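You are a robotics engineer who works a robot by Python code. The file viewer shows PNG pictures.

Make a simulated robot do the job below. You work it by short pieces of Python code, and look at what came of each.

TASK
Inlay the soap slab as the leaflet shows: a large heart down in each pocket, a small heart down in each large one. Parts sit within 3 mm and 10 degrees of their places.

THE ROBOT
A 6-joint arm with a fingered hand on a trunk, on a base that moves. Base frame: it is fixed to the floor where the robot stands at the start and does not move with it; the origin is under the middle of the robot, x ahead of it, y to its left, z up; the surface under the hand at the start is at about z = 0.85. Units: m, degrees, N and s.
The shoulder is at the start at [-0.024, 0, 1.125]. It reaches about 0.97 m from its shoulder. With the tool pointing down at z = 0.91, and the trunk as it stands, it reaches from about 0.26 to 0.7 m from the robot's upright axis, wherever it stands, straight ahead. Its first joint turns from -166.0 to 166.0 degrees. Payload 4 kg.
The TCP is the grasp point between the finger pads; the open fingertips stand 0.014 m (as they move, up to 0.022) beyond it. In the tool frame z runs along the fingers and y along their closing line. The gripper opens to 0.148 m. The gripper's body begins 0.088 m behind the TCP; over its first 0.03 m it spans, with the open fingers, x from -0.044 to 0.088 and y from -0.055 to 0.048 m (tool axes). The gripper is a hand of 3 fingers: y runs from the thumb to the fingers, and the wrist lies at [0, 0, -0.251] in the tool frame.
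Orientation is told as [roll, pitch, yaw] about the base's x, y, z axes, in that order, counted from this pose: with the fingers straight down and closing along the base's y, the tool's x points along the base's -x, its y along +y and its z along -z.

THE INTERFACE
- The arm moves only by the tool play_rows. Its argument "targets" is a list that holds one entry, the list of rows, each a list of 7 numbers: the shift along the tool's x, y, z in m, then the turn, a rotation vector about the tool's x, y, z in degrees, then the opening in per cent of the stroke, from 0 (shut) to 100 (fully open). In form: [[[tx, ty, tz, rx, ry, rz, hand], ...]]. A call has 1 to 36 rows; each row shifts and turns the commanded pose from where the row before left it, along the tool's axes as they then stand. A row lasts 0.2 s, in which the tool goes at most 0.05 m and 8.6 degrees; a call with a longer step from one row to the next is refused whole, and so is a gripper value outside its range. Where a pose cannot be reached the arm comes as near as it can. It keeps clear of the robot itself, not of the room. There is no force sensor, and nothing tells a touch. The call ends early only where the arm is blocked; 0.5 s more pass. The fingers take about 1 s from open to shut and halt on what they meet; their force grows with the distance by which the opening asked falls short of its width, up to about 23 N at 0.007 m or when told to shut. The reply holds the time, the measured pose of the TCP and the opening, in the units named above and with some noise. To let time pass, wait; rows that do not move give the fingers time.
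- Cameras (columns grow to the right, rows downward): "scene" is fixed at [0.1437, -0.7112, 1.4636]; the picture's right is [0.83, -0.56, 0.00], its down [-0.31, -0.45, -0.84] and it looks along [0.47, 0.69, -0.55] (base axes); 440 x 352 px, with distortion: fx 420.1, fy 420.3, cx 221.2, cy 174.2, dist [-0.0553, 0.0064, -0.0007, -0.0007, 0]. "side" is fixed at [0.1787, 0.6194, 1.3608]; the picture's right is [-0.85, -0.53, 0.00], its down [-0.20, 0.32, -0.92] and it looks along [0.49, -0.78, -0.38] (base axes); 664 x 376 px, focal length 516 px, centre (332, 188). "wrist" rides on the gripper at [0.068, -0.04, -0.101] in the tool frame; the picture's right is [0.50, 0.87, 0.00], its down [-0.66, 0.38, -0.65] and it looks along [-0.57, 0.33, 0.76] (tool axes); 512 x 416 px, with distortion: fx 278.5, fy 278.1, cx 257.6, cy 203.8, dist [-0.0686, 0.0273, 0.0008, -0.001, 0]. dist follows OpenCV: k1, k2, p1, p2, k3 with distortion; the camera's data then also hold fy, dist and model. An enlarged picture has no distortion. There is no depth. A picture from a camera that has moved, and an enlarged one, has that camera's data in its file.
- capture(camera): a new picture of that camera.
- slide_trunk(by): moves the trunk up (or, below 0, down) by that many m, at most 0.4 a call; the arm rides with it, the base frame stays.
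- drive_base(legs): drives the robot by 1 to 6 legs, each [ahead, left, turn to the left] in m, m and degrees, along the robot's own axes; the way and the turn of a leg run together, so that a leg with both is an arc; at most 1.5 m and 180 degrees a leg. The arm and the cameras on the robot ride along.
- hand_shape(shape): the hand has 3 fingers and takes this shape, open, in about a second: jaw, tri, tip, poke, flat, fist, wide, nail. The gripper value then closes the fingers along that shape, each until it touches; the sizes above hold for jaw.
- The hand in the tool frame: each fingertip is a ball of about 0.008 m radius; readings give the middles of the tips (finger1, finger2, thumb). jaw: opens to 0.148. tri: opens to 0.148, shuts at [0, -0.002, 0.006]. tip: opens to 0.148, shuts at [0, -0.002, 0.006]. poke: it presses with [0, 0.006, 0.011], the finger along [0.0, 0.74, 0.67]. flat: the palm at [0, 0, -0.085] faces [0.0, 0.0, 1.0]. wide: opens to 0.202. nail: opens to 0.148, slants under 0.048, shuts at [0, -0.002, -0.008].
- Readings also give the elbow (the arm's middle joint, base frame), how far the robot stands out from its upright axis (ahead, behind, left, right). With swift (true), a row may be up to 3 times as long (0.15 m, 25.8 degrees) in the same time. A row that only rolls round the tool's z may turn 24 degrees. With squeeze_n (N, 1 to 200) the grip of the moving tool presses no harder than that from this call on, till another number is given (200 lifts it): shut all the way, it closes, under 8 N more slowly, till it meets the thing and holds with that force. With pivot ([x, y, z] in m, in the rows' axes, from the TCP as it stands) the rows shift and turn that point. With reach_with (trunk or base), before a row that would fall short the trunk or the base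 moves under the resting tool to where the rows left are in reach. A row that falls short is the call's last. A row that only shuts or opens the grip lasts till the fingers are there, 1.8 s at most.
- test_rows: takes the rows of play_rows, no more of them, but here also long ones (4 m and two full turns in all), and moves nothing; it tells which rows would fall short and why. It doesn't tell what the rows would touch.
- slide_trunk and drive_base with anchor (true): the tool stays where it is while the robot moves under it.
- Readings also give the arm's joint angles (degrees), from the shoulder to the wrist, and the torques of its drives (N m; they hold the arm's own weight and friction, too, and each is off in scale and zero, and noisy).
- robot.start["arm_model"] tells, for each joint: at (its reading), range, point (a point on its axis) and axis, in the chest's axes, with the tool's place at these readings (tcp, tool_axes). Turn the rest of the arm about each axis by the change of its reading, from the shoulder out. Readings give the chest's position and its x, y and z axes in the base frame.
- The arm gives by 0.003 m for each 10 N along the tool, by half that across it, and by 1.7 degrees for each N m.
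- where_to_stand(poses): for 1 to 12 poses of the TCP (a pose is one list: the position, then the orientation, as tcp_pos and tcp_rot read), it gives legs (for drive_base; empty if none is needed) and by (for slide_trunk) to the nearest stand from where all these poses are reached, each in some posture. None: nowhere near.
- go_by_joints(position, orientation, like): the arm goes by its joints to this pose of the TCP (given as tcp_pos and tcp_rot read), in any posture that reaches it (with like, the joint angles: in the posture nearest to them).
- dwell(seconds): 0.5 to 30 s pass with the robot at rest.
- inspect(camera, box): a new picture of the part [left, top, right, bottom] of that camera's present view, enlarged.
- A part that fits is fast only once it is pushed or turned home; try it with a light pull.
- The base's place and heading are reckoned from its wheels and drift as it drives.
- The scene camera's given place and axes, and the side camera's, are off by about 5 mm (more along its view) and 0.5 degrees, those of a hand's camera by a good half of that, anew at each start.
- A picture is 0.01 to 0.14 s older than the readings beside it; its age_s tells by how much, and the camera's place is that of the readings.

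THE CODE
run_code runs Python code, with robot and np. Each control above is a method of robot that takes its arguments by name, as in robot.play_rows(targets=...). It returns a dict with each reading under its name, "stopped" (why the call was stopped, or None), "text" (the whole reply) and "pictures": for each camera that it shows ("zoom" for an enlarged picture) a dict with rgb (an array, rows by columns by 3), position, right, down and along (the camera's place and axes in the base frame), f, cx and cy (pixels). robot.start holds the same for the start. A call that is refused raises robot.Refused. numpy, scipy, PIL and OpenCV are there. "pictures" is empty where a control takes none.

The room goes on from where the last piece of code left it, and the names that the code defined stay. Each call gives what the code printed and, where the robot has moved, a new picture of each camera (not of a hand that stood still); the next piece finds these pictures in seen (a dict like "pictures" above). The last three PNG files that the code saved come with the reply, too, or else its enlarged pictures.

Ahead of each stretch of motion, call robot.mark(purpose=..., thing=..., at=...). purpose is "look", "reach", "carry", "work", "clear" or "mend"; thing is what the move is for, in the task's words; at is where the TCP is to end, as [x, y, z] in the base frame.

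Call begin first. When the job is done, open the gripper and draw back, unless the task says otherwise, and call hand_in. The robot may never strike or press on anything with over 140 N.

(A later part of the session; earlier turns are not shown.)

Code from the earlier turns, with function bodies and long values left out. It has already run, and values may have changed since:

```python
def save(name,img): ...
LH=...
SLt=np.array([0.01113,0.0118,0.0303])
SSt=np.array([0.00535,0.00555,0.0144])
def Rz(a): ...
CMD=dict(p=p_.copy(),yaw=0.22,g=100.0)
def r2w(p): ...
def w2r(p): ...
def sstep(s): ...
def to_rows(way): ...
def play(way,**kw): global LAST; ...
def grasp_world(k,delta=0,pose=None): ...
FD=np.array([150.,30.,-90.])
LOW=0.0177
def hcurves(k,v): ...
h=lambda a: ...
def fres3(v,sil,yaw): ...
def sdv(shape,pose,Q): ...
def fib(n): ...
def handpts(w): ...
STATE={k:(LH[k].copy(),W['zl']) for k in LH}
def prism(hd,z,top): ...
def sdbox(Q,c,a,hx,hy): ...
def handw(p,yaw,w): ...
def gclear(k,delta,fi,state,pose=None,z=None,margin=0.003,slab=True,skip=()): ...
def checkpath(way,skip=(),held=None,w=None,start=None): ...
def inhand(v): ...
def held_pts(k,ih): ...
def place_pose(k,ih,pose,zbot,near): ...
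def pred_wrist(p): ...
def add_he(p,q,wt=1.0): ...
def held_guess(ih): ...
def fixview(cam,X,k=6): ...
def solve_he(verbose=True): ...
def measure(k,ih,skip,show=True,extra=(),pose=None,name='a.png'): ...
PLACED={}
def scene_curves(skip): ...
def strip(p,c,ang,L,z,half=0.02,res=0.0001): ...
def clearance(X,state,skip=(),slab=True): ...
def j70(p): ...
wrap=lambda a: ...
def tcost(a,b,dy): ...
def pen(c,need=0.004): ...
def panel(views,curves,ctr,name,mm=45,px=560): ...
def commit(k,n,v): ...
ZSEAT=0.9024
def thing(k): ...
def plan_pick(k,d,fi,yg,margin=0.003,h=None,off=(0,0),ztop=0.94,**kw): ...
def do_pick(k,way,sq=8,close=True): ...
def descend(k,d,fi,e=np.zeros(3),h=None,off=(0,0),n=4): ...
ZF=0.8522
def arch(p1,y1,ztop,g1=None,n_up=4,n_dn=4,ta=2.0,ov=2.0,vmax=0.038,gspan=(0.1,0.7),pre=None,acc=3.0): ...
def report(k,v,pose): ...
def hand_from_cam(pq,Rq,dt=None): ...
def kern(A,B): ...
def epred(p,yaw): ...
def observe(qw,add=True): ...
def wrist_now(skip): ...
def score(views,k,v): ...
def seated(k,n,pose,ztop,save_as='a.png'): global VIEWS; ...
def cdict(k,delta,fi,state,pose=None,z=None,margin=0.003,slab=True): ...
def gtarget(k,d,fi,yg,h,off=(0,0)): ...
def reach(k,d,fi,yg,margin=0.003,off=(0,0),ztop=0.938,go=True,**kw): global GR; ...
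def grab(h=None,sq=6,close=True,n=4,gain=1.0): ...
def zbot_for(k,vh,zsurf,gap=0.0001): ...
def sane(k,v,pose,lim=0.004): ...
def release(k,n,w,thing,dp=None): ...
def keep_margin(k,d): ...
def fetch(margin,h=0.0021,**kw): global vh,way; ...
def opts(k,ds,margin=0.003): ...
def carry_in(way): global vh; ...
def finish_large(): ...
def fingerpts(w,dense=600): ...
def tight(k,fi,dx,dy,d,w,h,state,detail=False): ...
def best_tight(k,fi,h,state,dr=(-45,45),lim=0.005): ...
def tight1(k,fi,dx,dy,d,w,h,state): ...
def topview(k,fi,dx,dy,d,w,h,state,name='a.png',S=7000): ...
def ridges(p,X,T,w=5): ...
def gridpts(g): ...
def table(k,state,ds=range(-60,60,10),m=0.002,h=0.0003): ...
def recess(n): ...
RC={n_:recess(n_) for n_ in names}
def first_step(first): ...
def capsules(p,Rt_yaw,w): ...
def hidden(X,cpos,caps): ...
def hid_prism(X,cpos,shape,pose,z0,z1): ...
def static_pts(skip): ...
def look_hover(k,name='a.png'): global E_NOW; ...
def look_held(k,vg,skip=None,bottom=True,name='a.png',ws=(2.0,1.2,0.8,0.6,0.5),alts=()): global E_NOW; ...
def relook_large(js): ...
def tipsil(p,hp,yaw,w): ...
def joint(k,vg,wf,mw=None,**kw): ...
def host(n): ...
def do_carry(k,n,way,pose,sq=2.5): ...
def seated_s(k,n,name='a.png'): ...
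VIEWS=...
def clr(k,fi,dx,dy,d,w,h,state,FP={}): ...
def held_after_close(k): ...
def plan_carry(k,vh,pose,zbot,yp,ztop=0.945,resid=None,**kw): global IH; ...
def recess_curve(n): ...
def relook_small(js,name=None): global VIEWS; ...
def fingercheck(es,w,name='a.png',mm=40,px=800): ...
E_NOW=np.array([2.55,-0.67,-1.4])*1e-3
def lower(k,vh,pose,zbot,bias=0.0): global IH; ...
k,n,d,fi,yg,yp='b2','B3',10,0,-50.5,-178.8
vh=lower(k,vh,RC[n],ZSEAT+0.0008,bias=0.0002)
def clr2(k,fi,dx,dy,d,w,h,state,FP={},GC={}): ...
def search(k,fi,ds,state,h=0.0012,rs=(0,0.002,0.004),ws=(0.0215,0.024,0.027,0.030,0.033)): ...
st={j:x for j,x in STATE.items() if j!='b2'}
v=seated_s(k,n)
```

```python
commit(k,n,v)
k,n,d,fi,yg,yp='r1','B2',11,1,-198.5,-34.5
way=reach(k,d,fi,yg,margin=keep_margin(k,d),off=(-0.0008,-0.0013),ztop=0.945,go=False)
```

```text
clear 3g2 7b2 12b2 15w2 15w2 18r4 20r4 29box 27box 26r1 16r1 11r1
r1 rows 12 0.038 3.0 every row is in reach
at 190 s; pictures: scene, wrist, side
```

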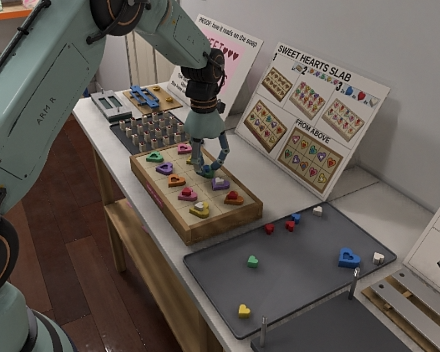

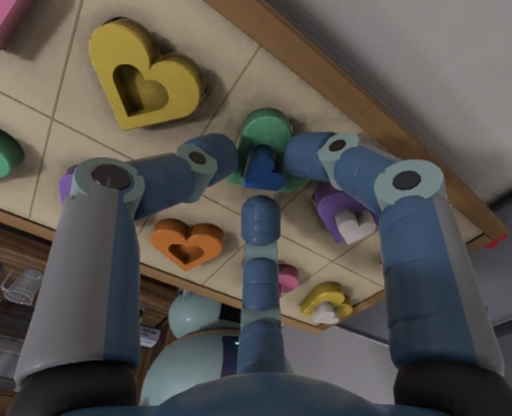

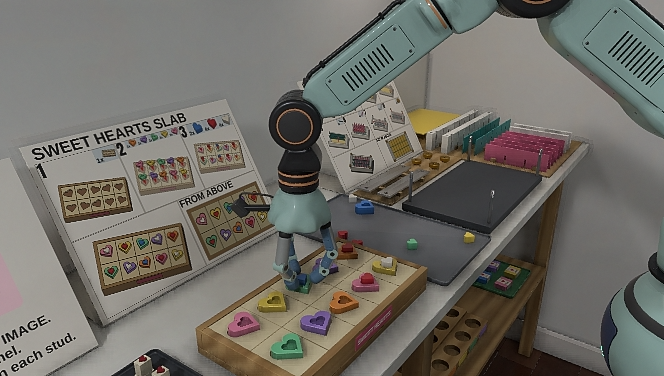

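```python
v=reach(k,d,fi,yg,margin=keep_margin(k,d),off=(-0.0008,-0.0013),ztop=0.945)
relook_large(['y1']); relook_small(['b2','w3']); fingercheck([E_NOW],CMD['g']*0.00148,'b.png')
```

```text
clear 3g2 7b2 12b2 15w2 15w2 18r4 20r4 29box 27box 26r1 16r1 11r1
r1 rows 12 0.038 3.0 every row is in reach
t 192.8 err mm [-0.3 -0.8 -2.4] tilt [0.1, 0.1] yaw err 0.13 width 0.0259 j7 111.0
[[0.0188, 0.0109, 0.0055], [-0.0179, 0.0107, 0.0058], [-0.0004, -0.0213, 0.006]]
r1 pos [ 664.35 -201.91  867.02] tilt [-0.   0.1] yaw -180.3 | marks 48 0 med 0.2 | n [28, 25, 31] [0.3, 0.8, 1.1] sd [0.04 0.04 0.03] [0.1 0.1 0.3]
  heart off its known place mm [-0.24  0.22 -0.18] deg -0.8
  hand off aim mm [ 1.14 -0.99 -0.7 ] foreseen [1.77 0.06 0.02] yaw 0.14
  tips above floor mm 21.28
y1 B2 moved [0.01 0.01 0.  ] -0.0 vs pocket [-0.32 -0.03] -0.5 [0.93, 0.94]
b2 B3 top 911.54 vs recess [-0.01  0.06] 2.8 tilt [-0.   0.1] [0.91, 1.0]
w3 F5 top 911.49 vs recess [0.  0.1] -0.3 tilt [-1.3 -0.4] [0.97, 1.0]
at 193 s; pictures: scene, wrist, side, a.png, b.png
```

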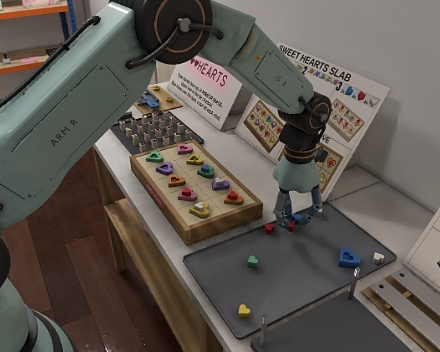

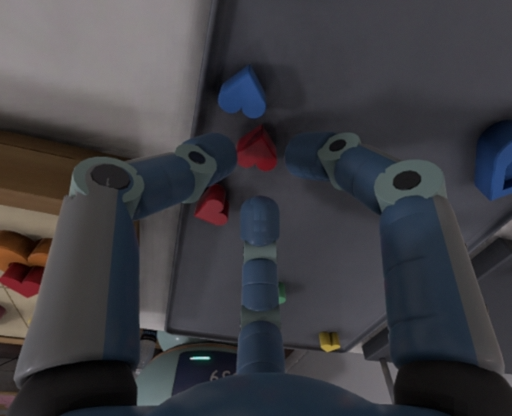

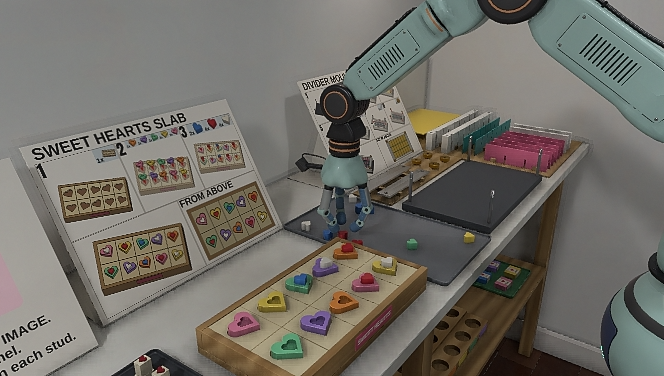

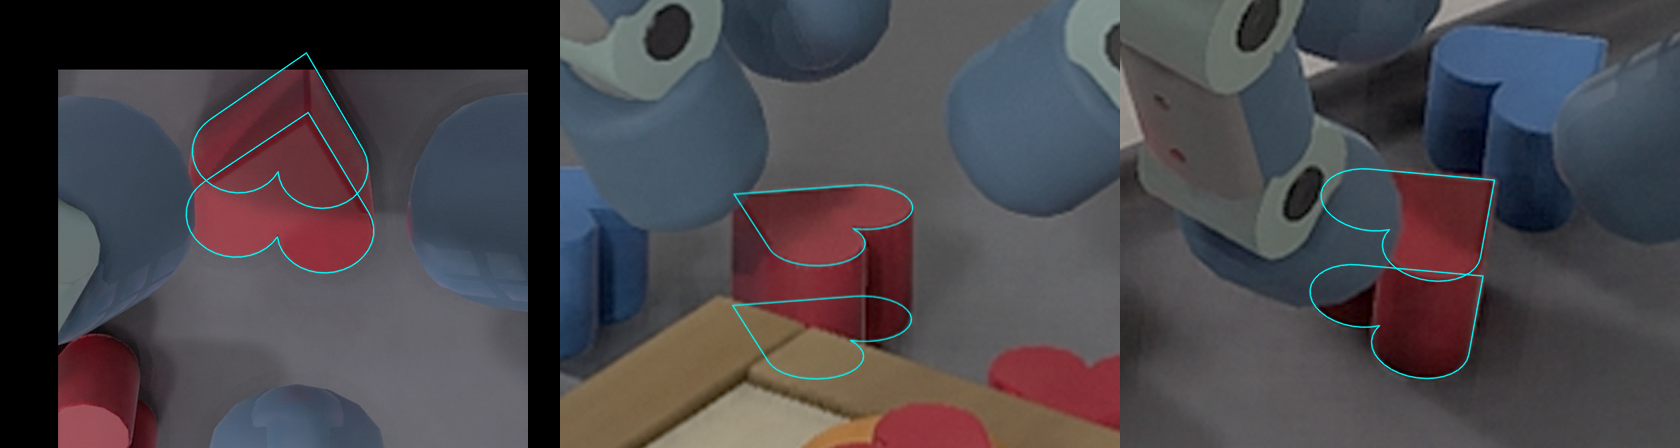

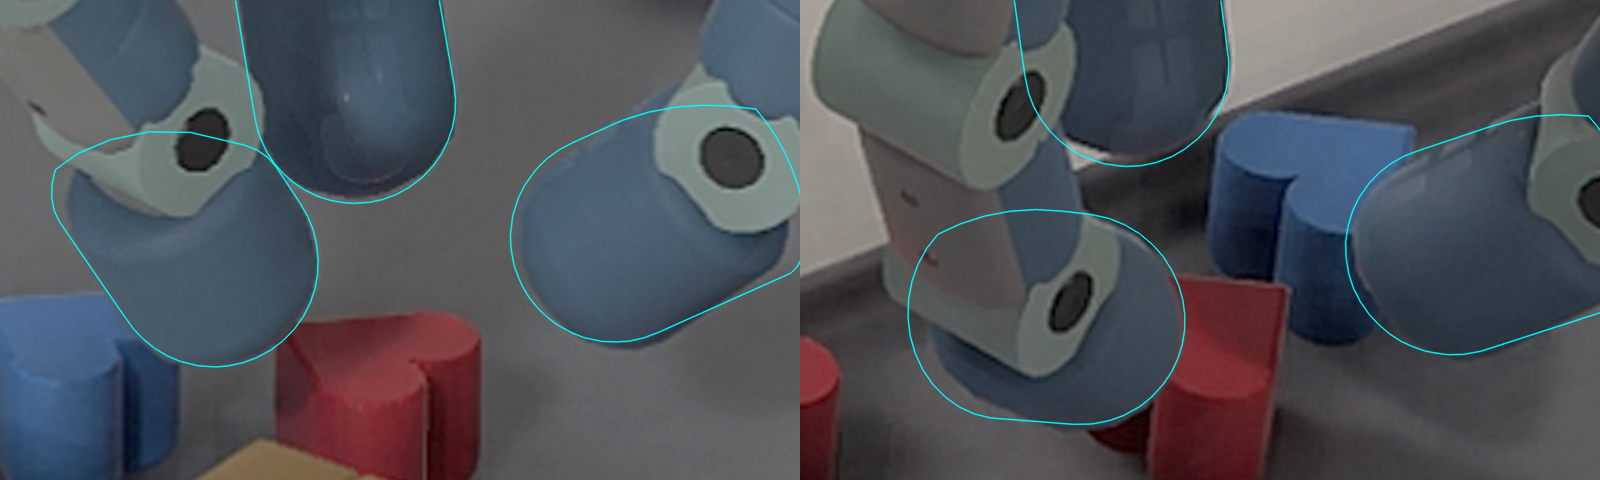

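```python
vh=grab(h=0.0018,sq=4)
```

```text
descend by [  0.4   1.2 -19.5] -0.8
clear 9r1 5r1 3r1 2rim
t 195.2 err mm [-1.4 -1.1  0.3] tilt [-0.1, 0.0] yaw err 0.13 width 0.0135 j7 112.0
[[0.012, 0.0066, 0.0052], [-0.012, 0.0065, 0.0054], [-0.0004, -0.0141, 0.0053]]
r1 pos [ 663.47 -203.06  867.81] tilt [ 0.1 -0.6] yaw -171.4 | marks 45 0 med 0.2 | n [18, 13, 25] [0.9, 0.2, 0.6] sd [0.08 0.05 0.05] [0.3 0.5 0.4]
  off guess mm [-0.07  0.15  0.11] deg 8.9 score 0.43
  hand off aim mm [ 1.   -1.07 -1.5 ] foreseen [ 1.59 -0.22 -0.18] yaw 0.12
  in hand mm [ 2.71  0.12 -3.1 ] deg -2.1
at 195 s; pictures: scene, wrist, side, a.png
```

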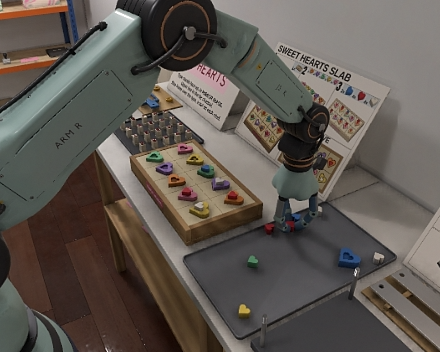

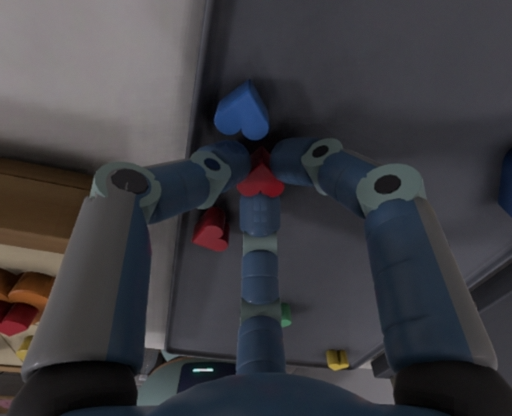

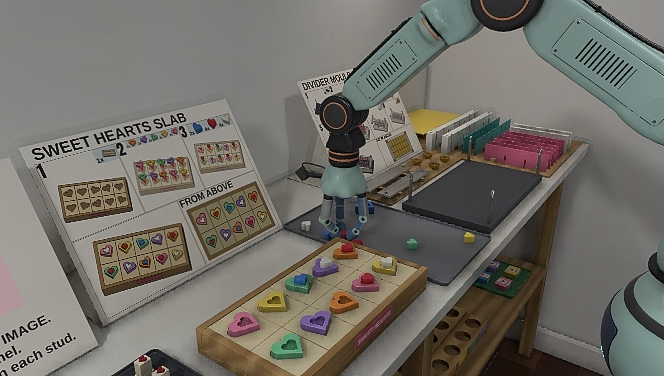

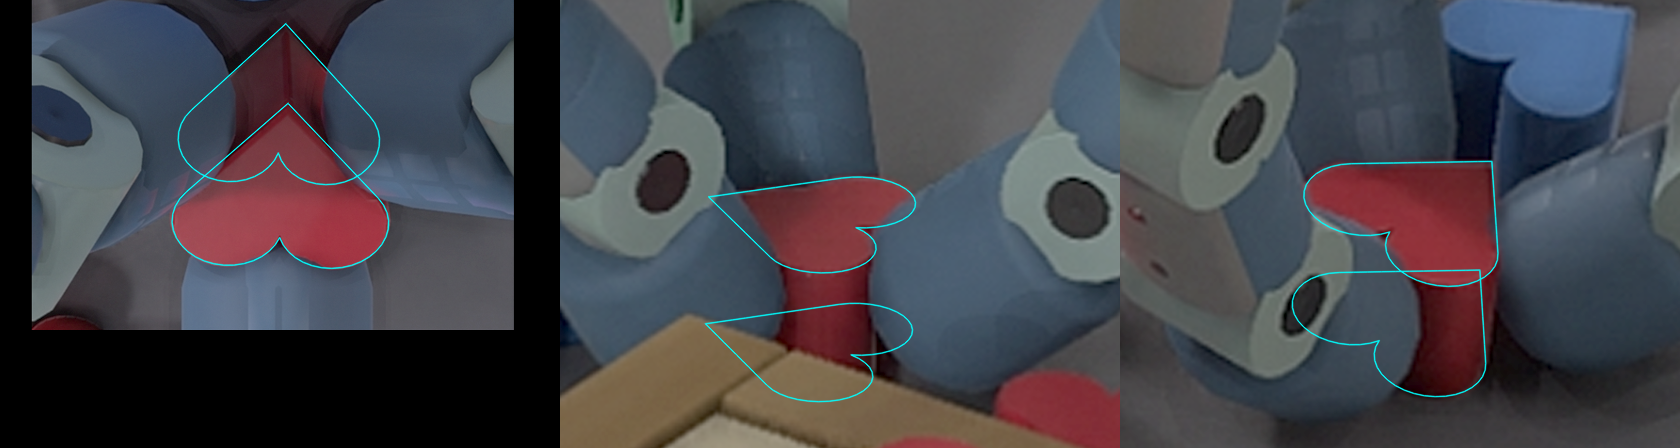

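```python
way=plan_carry(k,vh,RC[n],ZSEAT+0.004,-47)
vh=do_carry(k,n,way,RC[n],sq=2.5)
```

```text
clear 6b1 12b1 44rim 52box 43box 36box 32box 31box 31box 31box 30o1 30o1 24w2 19w2 17w2 18w2 19w2 17b2 15b2 14b2 14b2 18b2 24y1 18y1 9y1 3y1
r1 rows 26 0.025 8.3 every row is in reach
t 200.8 err mm [-0.9 -1.6  0.5] tilt [-0.1, -0.1] yaw err 0.04 width 0.0138 j7 -22.1
[[0.012, 0.0066, 0.0052], [-0.0121, 0.0073, 0.0065], [-0.0004, -0.0141, 0.0053]]
r1 pos [607.46 104.76 920.48] tilt [-1.3 -0.4] yaw -4.9 | marks 57 114 med 0.4 | n [20, 17, 3] [0.3, 0.2, 1.9] sd [0.07 0.05 0.07] [0.4 1.3 0.4]
  off guess mm [ 1.35 -0.14 -0.29] deg -0.2 score 0.74
  hand off aim mm [ 0.66  2.35 -0.47] foreseen [ 0.28  2.47 -0.94] yaw -0.06
  in hand mm [ 3.67  0.17 -3.87] deg -2.2
  vs target: bottom centre off mm [ 1.6  -0.46] yaw -0.15 bottom z 906.05
at 201 s; pictures: scene, wrist, side, a.png
```

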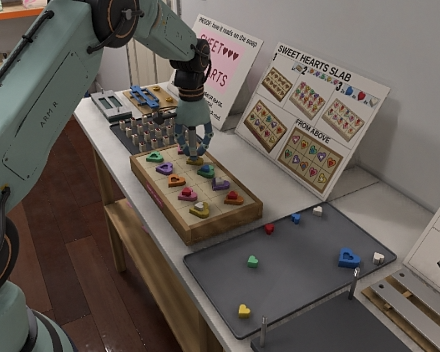

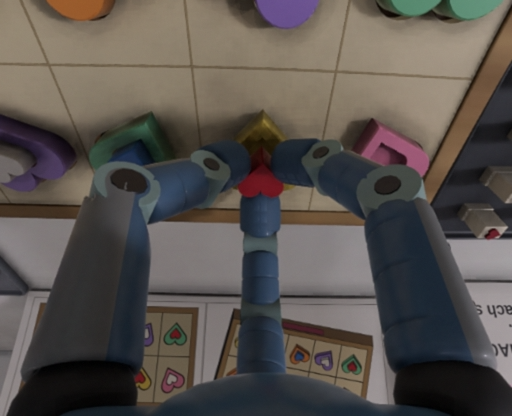

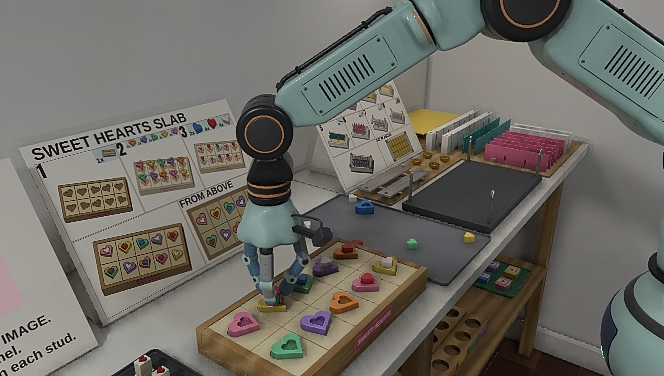

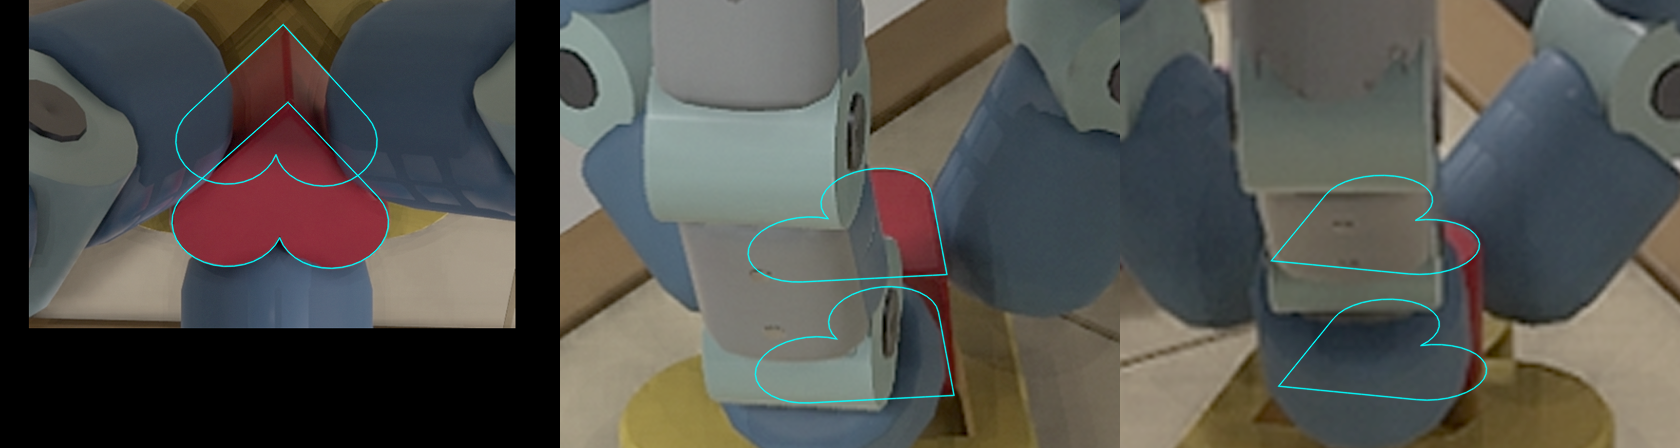

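```python
vh[3:5]*=0.5
vh=lower(k,vh,RC[n],ZSEAT+0.0004)
```

```text
correction mm [-1.54  0.3  -3.26] deg 0.15 tangential 1.07
t 201.8 err mm [-0.6 -0.8 -0.2] tilt [-0.1, -0.2] yaw err -0.21 width 0.0138 j7 -21.9
[[0.012, 0.0066, 0.0052], [-0.0121, 0.0073, 0.0065], [-0.0004, -0.0141, 0.0053]]
r1 pos [606.04 105.2  917.92] tilt [-0.7 -2.3] yaw -4.6 | marks 57 112 med 0.6 | n [17, 16, 3] [0.3, 0.2, 2.0] sd [0.08 0.04 0.07] [0.4 1.5 0.3]
  off guess mm [0.12 0.13 0.7 ] deg 0.1 score 0.7
  hand off aim mm [0.88 2.53 0.23] foreseen [ 0.39  2.44 -0.79] yaw -0.29
  in hand mm [ 3.57  0.12 -3.86] deg -2.1
  vs target: bottom centre off mm [0.65 0.11] yaw 0.14 bottom z 903.41
at 202 s; pictures: scene, wrist, side, a.png, b.png
```

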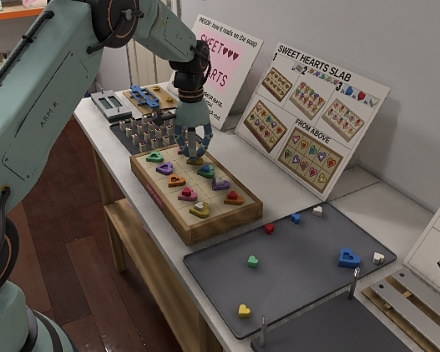

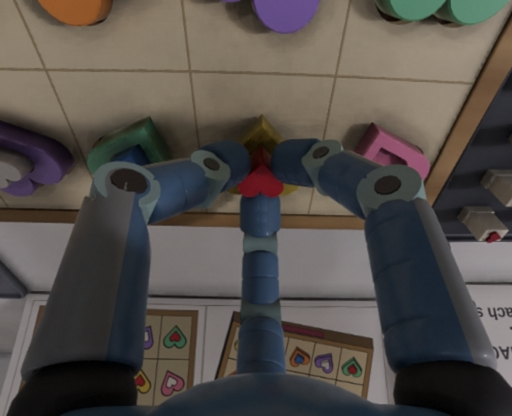

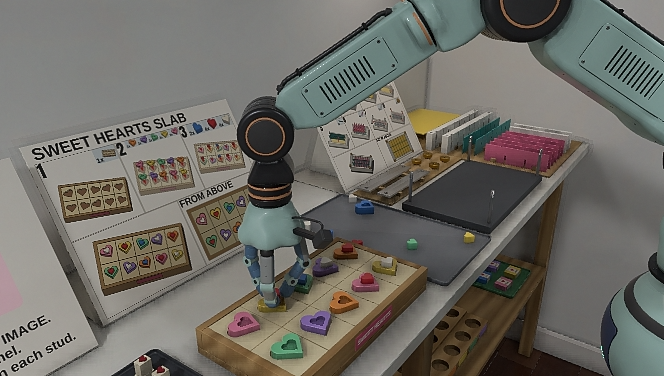

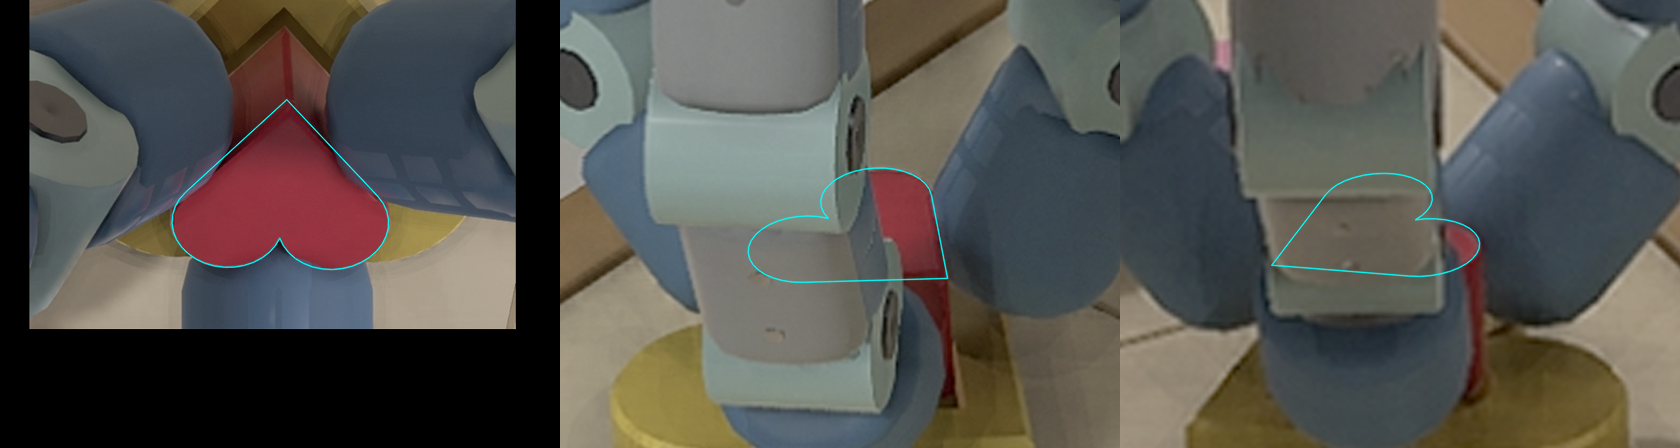

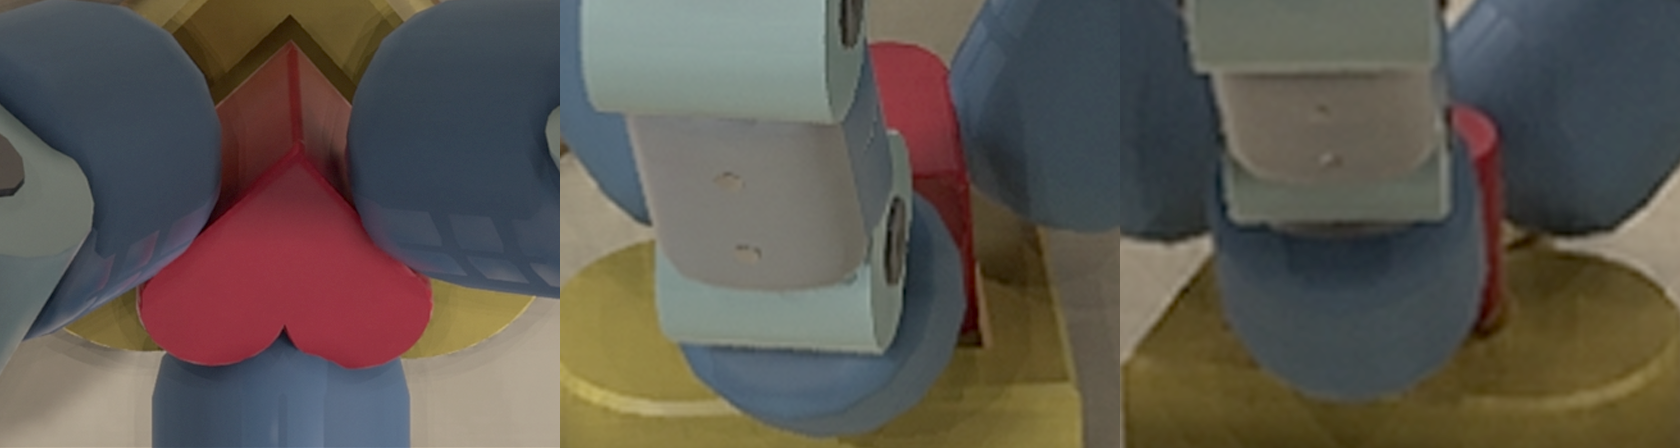

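```python
st={j:x for j,x in STATE.items() if j!='r1'}
search('w4',2,(-60,-45,-30,-15,0,15,30,45),st,rs=(0,0.003,0.006),ws=(0.0215,0.025,0.029,0.033,0.037))
save('a.png',np.hstack([topview('w4',2,0,0,0,0.0215,0.0012,st),topview('w4',2,0,0,-45,0.027,0.0012,st)]))
```

```text
-60 0 min -3.8 dir 0 w 0.0215 {'w4': np.float64(-1.3), 'rim': np.float64(-3.8)} shut -3.2
-60 0.003 min -2.7 dir 60 w 0.0215 {'w4': np.float64(-2.2), 'rim': np.float64(-2.7)} shut -2.0
-60 0.006 min -2.2 dir 60 w 0.025 {'w4': np.float64(-2.2), 'rim': np.float64(-2.0)} shut -1.0
-45 0 min -2.7 dir 0 w 0.0215 {'w4': np.float64(-0.7), 'rim': np.float64(-2.7)} shut -2.3
-45 0.003 min -1.9 dir 90 w 0.0215 {'w4': np.float64(-1.9), 'rim': np.float64(-1.6)} shut -1.0
-45 0.006 min -0.9 dir 90 w 0.025 {'w4': np.float64(-0.9), 'rim': np.float64(-0.5)} shut 0.7
-30 0 min -3.8 dir 0 w 0.0215 {'w4': np.float64(0.4), 'rim': np.float64(-3.8)} shut -3.5
-30 0.003 min -3.4 dir 60 w 0.0215 {'w4': np.float64(-1.7), 'rim': np.float64(-3.4)} shut -2.9
-30 0.006 min -2.7 dir 120 w 0.0215 {'w4': np.float64(-2.4), 'rim': np.float64(-2.7)} shut -1.9
-15 0 min -3.6 dir 0 w 0.037 {'rim': np.float64(-3.6)} shut -3.8
-15 0.003 min -3.6 dir 0 w 0.037 {'rim': np.float64(-3.6)} shut -3.8
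-15 0.006 min -3.4 dir 120 w 0.0215 {'w4': np.float64(-1.4), 'rim': np.float64(-3.4)} shut -2.9
0 0 min -3.6 dir 0 w 0.037 {'blue': np.float64(0.5), 'rim': np.float64(-3.6)} shut -3.8
0 0.003 min -3.6 dir 0 w 0.037 {'blue': np.float64(3.1), 'rim': np.float64(-3.6)} shut -3.8
0 0.006 min -3.6 dir 0 w 0.037 {'blue': np.float64(6.0), 'rim': np.float64(-3.6)} shut -3.8
15 0 min -3.8 dir 0 w 0.0215 {'blue': np.float64(0.4), 'w4': np.float64(1.6), 'rim': np.float64(-3.8)} shut -3.9
15 0.003 min -3.8 dir 0 w 0.0215 {'blue': np.float64(3.3), 'w4': np.float64(-0.4), 'rim': np.float64(-3.8)} shut -3.9
15 0.006 min -3.6 dir 0 w 0.037 {'blue': np.float64(-1.2), 'w4': np.float64(5.3), 'rim': np.float64(-3.6)} shut -3.9
30 0 min -3.8 dir 0 w 0.0215 {'blue': np.float64(0.7), 'w4': np.float64(0.4), 'rim': np.float64(-3.8)} shut -3.9
30 0.003 min -3.6 dir 270 w 0.037 {'blue': np.float64(-3.4), 'w4': np.float64(6.8), 'rim': np.float64(-3.6)} shut -3.9
30 0.006 min -3.6 dir 0 w 0.037 {'blue': np.float64(-1.7), 'w4': np.float64(3.0), 'rim': np.float64(-3.6)} shut -3.9
45 0 min -3.6 dir 0 w 0.037 {'blue': np.float64(0.2), 'rim': np.float64(-3.6)} shut -3.8
45 0.003 min -3.5 dir 60 w 0.0215 {'blue': np.float64(3.7), 'w4': np.float64(-1.8), 'rim': np.float64(-3.5)} shut -3.1
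45 0.006 min -3.0 dir 60 w 0.0215 {'blue': np.float64(3.5), 'w4': np.float64(-2.7), 'rim': np.float64(-3.0)} shut -2.3
at 202 s; pictures: a.png
```

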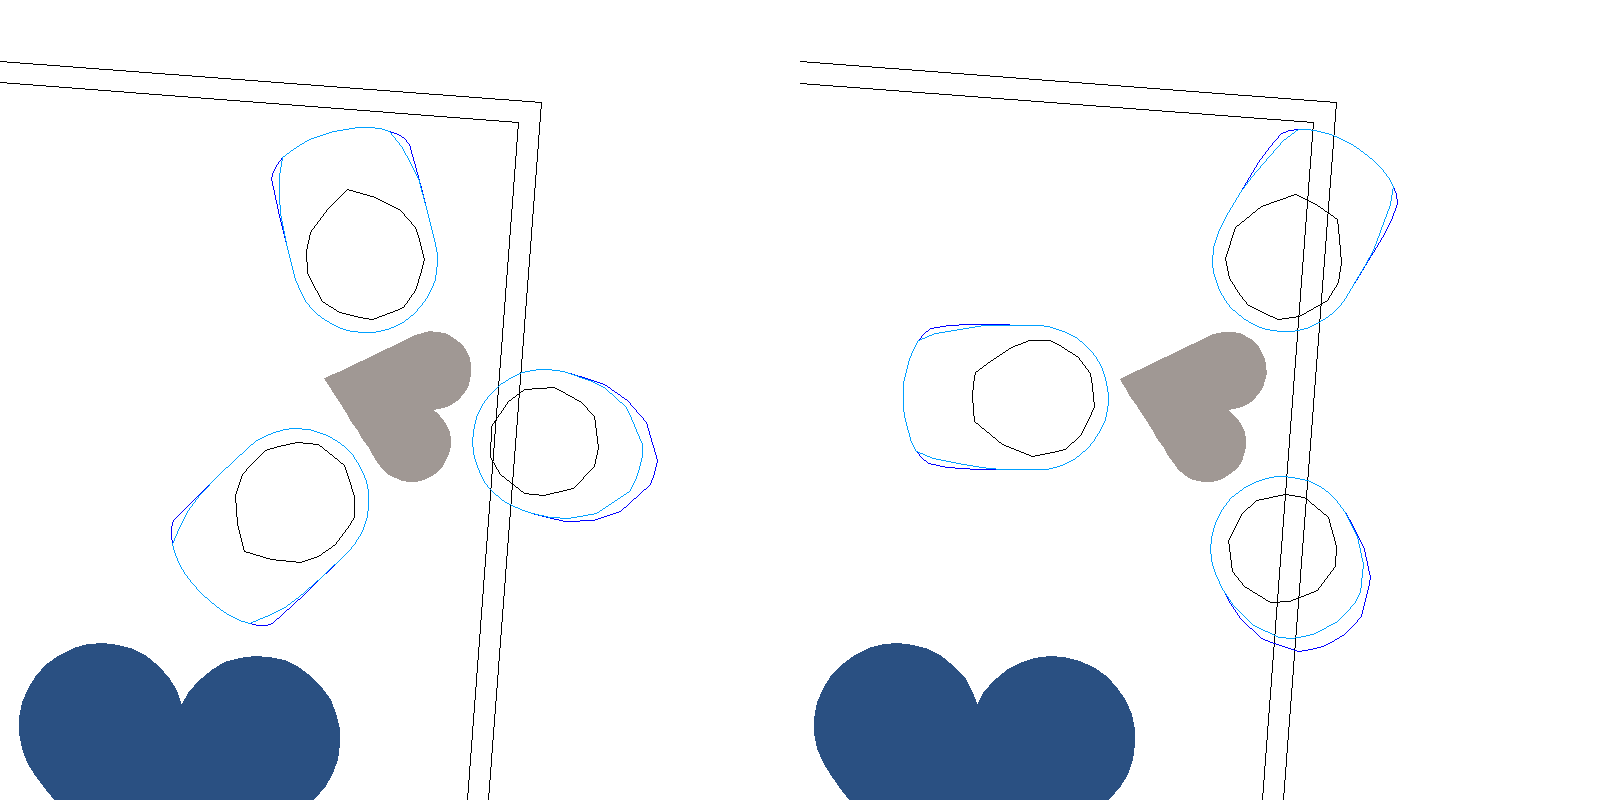

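```python
release(k,n,0.0218,thing(k),dp=[-0.0003,-0.0001,-0.0013])
v=seated_s(k,n)
```

```text
t 203.1 err mm [-1.9 -0.   0.5] tilt [-0.1, -0.2] yaw err -0.21 width 0.02 j7 -21.9
[[0.0152, 0.0086, 0.0063], [-0.0168, 0.0089, 0.0065], [-0.0001, -0.0178, 0.0059]]
r1 pos [605.92 105.15 911.6 ] tilt [ 0.4 -2.1] yaw -3.3 | marks 55 115 med 0.5 | n [20, 17, 0] [0.1, 0.1, None] sd [0.1  0.04 0.06] [0.4 1.7 0.3]
  off place mm [-0.05  0.24  0.2 ] deg 1.4 score 0.87
at 203 s; pictures: scene, wrist, side, a.png
```

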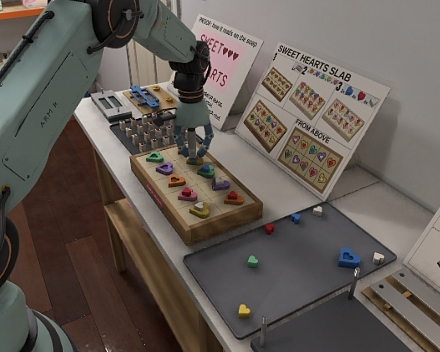

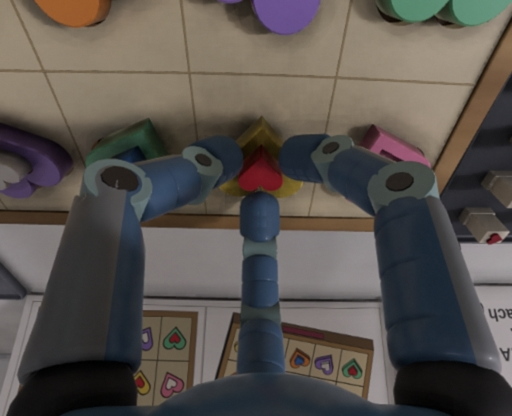

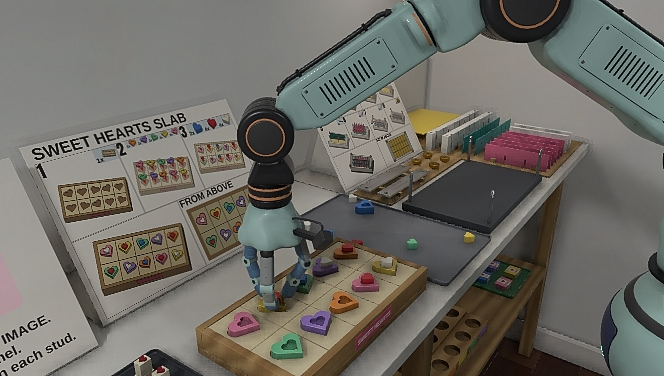

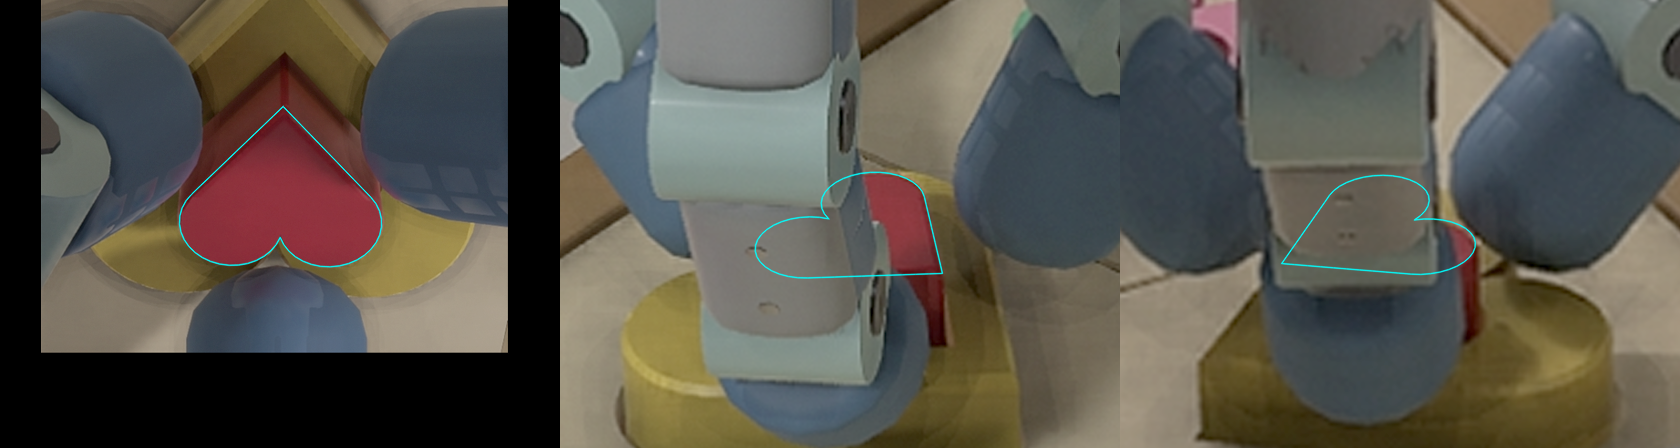

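```python
commit(k,n,v)
k,n,d,fi,yg,yp='w4','F2',0,2,-15.9,60.1
way=reach(k,d,fi,yg,margin=keep_margin(k,d),ztop=0.945,go=False)
X=handw(r2w(way[-1][0])-[0,0,0.021],way[-1][1],0.0218); print([(round(a*1e3,1),b) for a,b in clearance(X,STATE)[:6]])
pw=gtarget(k,d,fi,yg,0.001,(0,0)); rows=np.array(to_rows(way+[(w2r(pw[0]),pw[1],CMD['g'])])); print(robot.test_rows(targets=[rows.tolist()])['text'][:200])
v=reach(k,d,fi,yg,margin=keep_margin(k,d),ztop=0.945)
relook_large(['v2']); relook_small(['r1']); fingercheck([E_NOW],CMD['g']*0.00148,'b.png')
```

```text
clear 1r1 5r1 11r1 15r1 15b2 18b2 26w2 29v1 32box 35box 41box 57box 80rim 86rim 75rim 53rim 27w4 15w4 11w4
w4 rows 19 0.037 1.2 every row is in reach
[(np.float64(-1.4), 'rim'), (np.float64(1.6), 'w4'), (np.float64(2.5), 'blue'), (np.float64(29.2), 'leaflet2'), (np.float64(36.9), 'stud'), (np.float64(89.2), 'plate')]
every row is in reach
fingertips at the last pose, as now bent (base frame): [[0.732, -0.36, 0.865], [0.763, -0.369, 0.865], [0.74, -0.39, 0.865]]
clear 1r1 5r1 11r1 15r1 15b2 18b2 26w2 29v1 32box 35box 41box 57box 80rim 86rim 75rim 53rim 27w4 15w4 11w4
w4 rows 19 0.037 1.2 every row is in reach
t 207.3 err mm [-2.7 -0.6 -0.1] tilt [-0.2, 0.1] yaw err 0.02 width 0.0213 j7 -87.5
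[[0.0165, 0.0107, 0.0062], [-0.0168, 0.0089, 0.0065], [0.0003, -0.0195, 0.0057]]
w4 pos [ 744.55 -381.03  867.25] tilt [-0.  0.] yaw -106.1 | marks 83 0 med 0.4 | n [23, 32, 35] [0.2, 0.7, 0.9] sd [0.05 0.04 0.05] [0.1 0.1 0.3]
  heart off its known place mm [-0.13  0.23  0.05] deg -0.1
  hand off aim mm [ 2.25 -1.45 -1.23] foreseen [ 1.85 -1.43 -0.84] yaw 0.05
  tips above floor mm 21.62
v2 F2 moved [-0.09  0.2   0.19] 0.2 vs pocket [0.68 0.38] 0.1 [0.92, 0.08]
r1 B2 top 911.37 vs recess [0.09 0.11] 0.9 tilt [-0.2 -0.2] [1.0, 0.13]
at 207 s; pictures: scene, wrist, side, a.png, b.png
```

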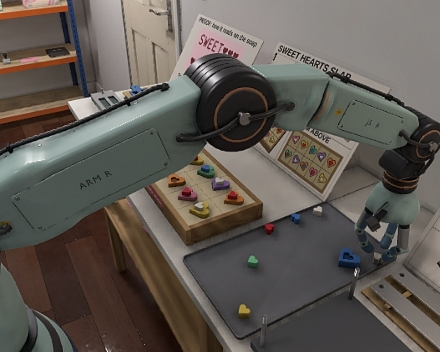

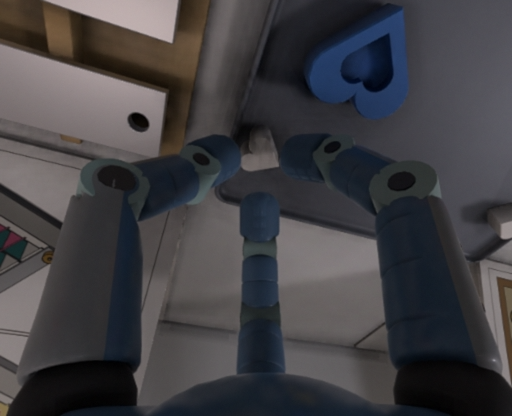

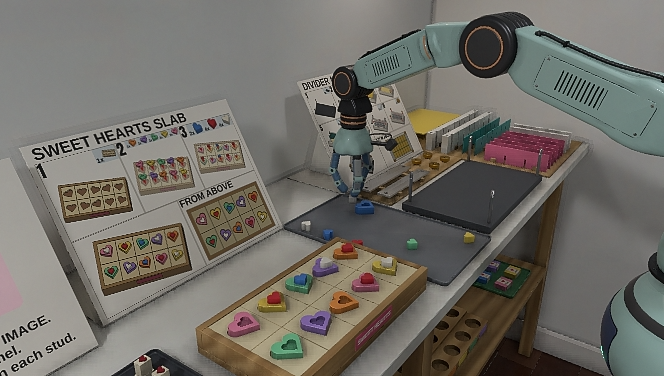

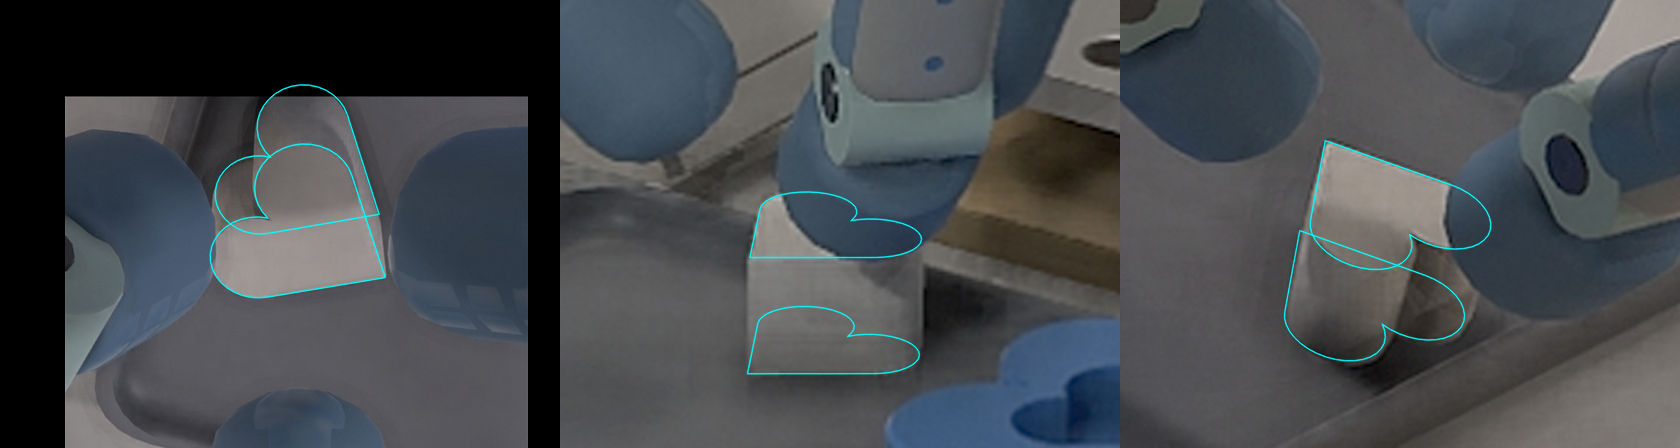

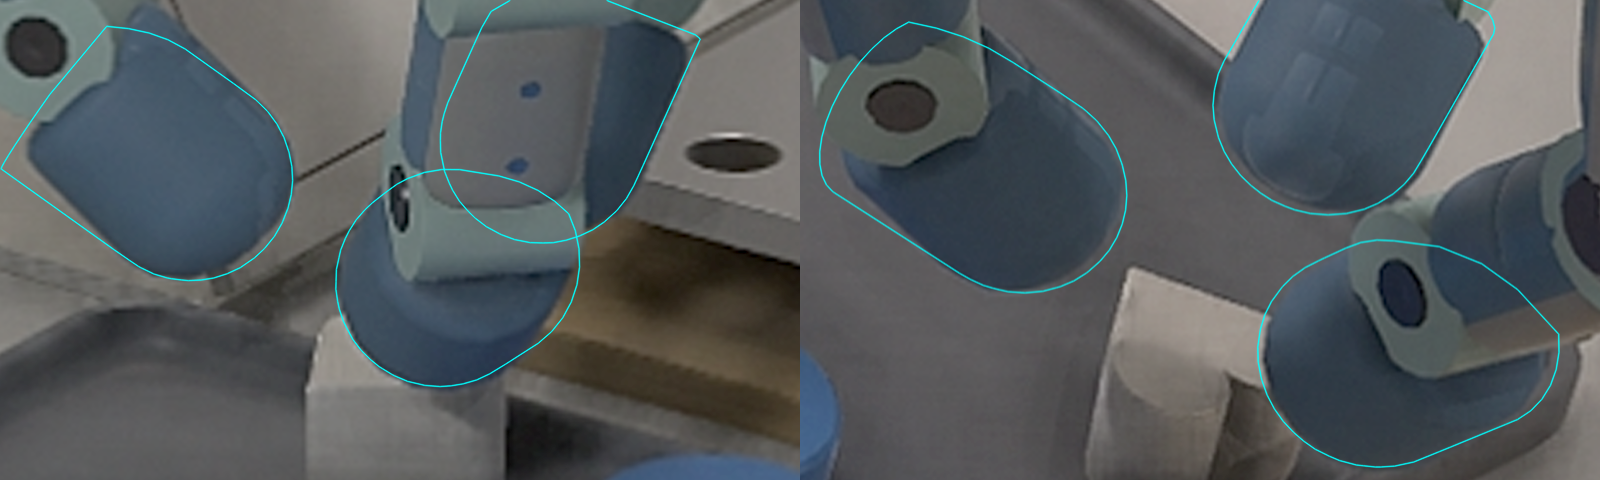

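```python
def hmin(k,fi,dx,dy,d,w,c=0.0012):
    for h in np.arange(0.001,0.008,0.0002):
        if clr2(k,fi,dx,dy,d,w,h,STATE)['rim']>=c: return h
    return h
u=np.array([np.cos(np.radians(76)),np.sin(np.radians(76))])
for s in range(0,22,2):
    dx,dy=u*s*1e-3; h=hmin(k,fi,dx,dy,d,0.0218); c=clr2(k,fi,dx,dy,d,0.0218,h,STATE)
    print(s,round(h*1e3,1),{j:round(x*1e3,1) for j,x in c.items() if j!=k})
```

```text
0 6.4 {'blue': np.float64(4.7), 'rim': np.float64(1.4)}
2 6.4 {'blue': np.float64(5.4), 'rim': np.float64(1.4)}
4 6.4 {'blue': np.float64(6.2), 'rim': np.float64(1.4)}
6 6.4 {'blue': np.float64(7.1), 'rim': np.float64(1.4)}
8 6.2 {'blue': np.float64(8.2), 'rim': np.float64(1.3)}
10 6.0 {'blue': np.float64(8.0), 'rim': np.float64(1.3)}
12 5.0 {'blue': np.float64(7.6), 'rim': np.float64(1.2)}
14 4.0 {'blue': np.float64(7.3), 'rim': np.float64(1.3)}
16 2.2 {'blue': np.float64(7.2), 'rim': np.float64(1.2)}
18 1.0 {'blue': np.float64(7.3), 'rim': np.float64(2.3)}
20 1.0 {'blue': np.float64(7.4), 'rim': np.float64(3.7)}
at 207 s; pictures: none, as the robot has not moved
```

```python
def scoop(prof,u,h0):
    k=GR['k']; pw,y1,wd=gtarget(k,GR['d'],GR['fi'],CMD['yaw'],h0,GR['off']); p1=w2r(pw-E_NOW); p0=CMD['p'].copy(); y0=CMD['yaw']; nn=3
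    print('descend by',((p1-p0)*1e3).round(1),round(y1-y0,1))
    way=[(np.r_[p0[:2]+(p1-p0)[:2]*sstep(i/1.4),p0[2]+(p1-p0)[2]*sstep(i/nn)],y0+(y1-y0)*float(sstep(i/2)),CMD['g']) for i in range(1,nn+1)]
    way+=[(p1+np.r_[u*s*1e-3,h*1e-3-h0],y1,CMD['g']) for s,h in prof]
    checkpath([(a+E_NOW,b,c) for a,b,c in way],start=(p0+E_NOW,y0,CMD['g']),skip=(k,))
    robot.mark(purpose='reach',thing=thing(k),at=[float(a) for a in way[-1][0]])
    r=play(way+[way[-1]]); print(r['fingertips'])
scoop([(3,6.8),(7,6.7),(11,6.0),(15,4.2),(18,2.2),(19,1.7)],u,0.0070)
po,top=STATE[k]; vg=np.array([*(po[:2]+u*0.016),top,0,0,po[2]])
v,q,_=joint(k,vg,CMD['g']*0.00148,tilt=3,zsig=0.001,ws=(3,2,1.5,1.0,0.6,0.5)); E_NOW=observe(q)
print('tips above floor',(r2w(CMD['p'])[2]+E_NOW[2]-LOW-ZF)*1e3); panel(VIEWS,hcurves(k,v),v[:3],'a.png',mm=32)
```

```text
descend by [ -0.5   0.2 -14.6] -0.1
clear 11blue 6rim 2rim 1rim 1rim 1rim 1rim 2rim 3rim
t 209.3 err mm [ 0.7 -0.1 -0.2] tilt [-0.2, 0.0] yaw err 0.17 width 0.0213 j7 -85.7
[[0.0165, 0.0107, 0.0062], [-0.0168, 0.0089, 0.0065], [0.0003, -0.0195, 0.0057]]
w4 pos [ 748.92 -365.72  867.19] tilt [-0.1 -1.1] yaw -106.7 | marks 73 0 med 0.7 | n [31, 17, 35] [0.2, 0.3, 0.4] sd [0.05 0.04 0.12] [0.4 0.6 0.3]
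  hand off aim mm [ 3.06 -1.17 -1.69] foreseen [ 2.09 -1.27 -1.02] yaw 0.08
tips above floor 1.2409963059323292
at 209 s; pictures: scene, wrist, side, a.png
```

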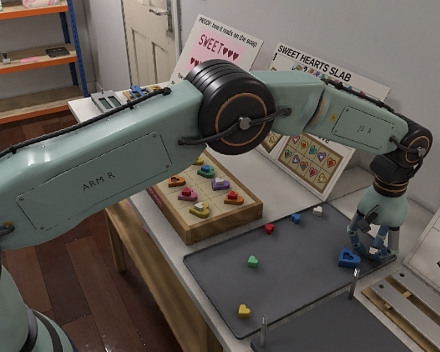

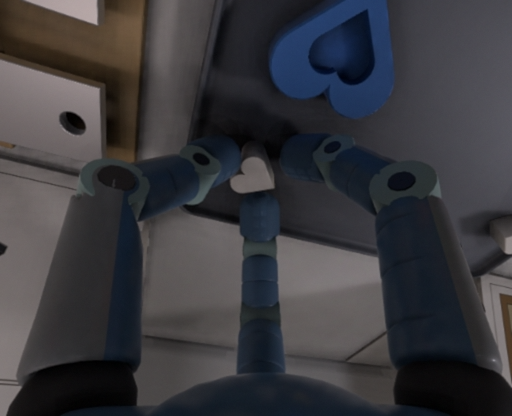

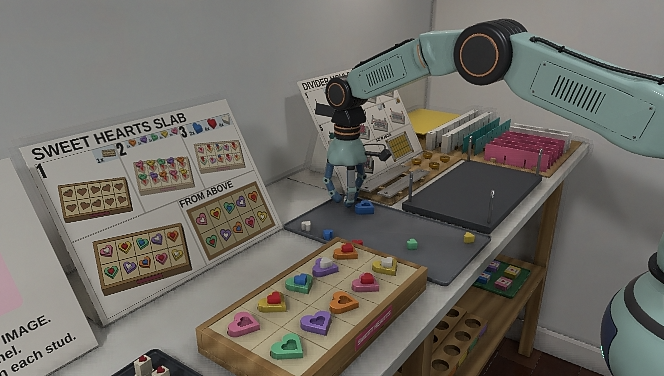

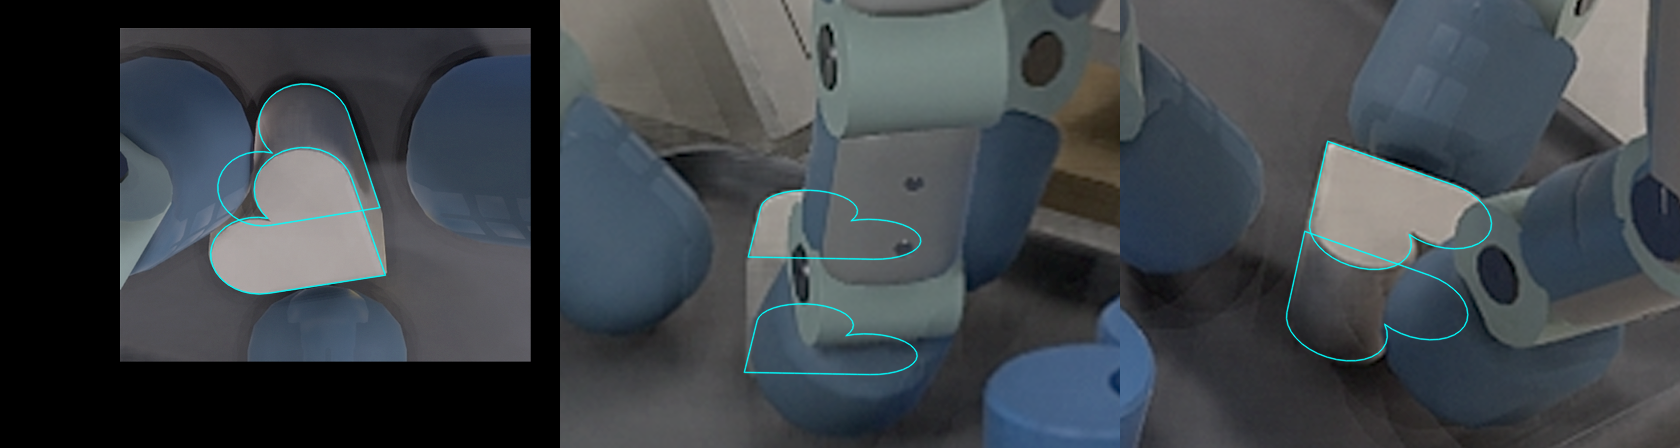

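```python
def close_now(v):
    k=GR['k']; xy,th,wd=grasp_world(k,GR['d'],v[[0,1,5]]); hz=r2w(CMD['p'])+E_NOW
    STATE[k]=(np.r_[v[:2]+(hz[:2]-xy),v[5]],STATE[k][1]); GR['off']=(0,0)
    r=play([(CMD['p'].copy(),CMD['yaw'],0.0)],squeeze_n=4); print(r['fingertips'])
    return held_after_close(k)
vh=close_now(v)
```

```text
t 210.3 err mm [ 0.7 -0.1 -0.1] tilt [-0.2, 0.0] yaw err 0.17 width 0.0119 j7 -85.7
[[0.0118, 0.0067, 0.0058], [-0.0116, 0.0081, 0.0062], [0.0007, -0.014, 0.006]]
w4 pos [ 748.79 -362.58  867.46] tilt [-0.7 -2.5] yaw -107.7 | marks 63 0 med 0.5 | n [27, 18, 21] [0.3, 0.4, 0.3] sd [0.06 0.05 0.13] [0.5 0.8 0.3]
  off guess mm [-1.12 -0.27 -0.24] deg -1.0 score 0.61
  hand off aim mm [ 2.98 -1.14 -1.73] foreseen [ 2.33 -1.24 -1.18] yaw 0.09
  in hand mm [ 3.76 -0.95 -3.64] deg -1.6
at 210 s; pictures: scene, wrist, side, a.png
```

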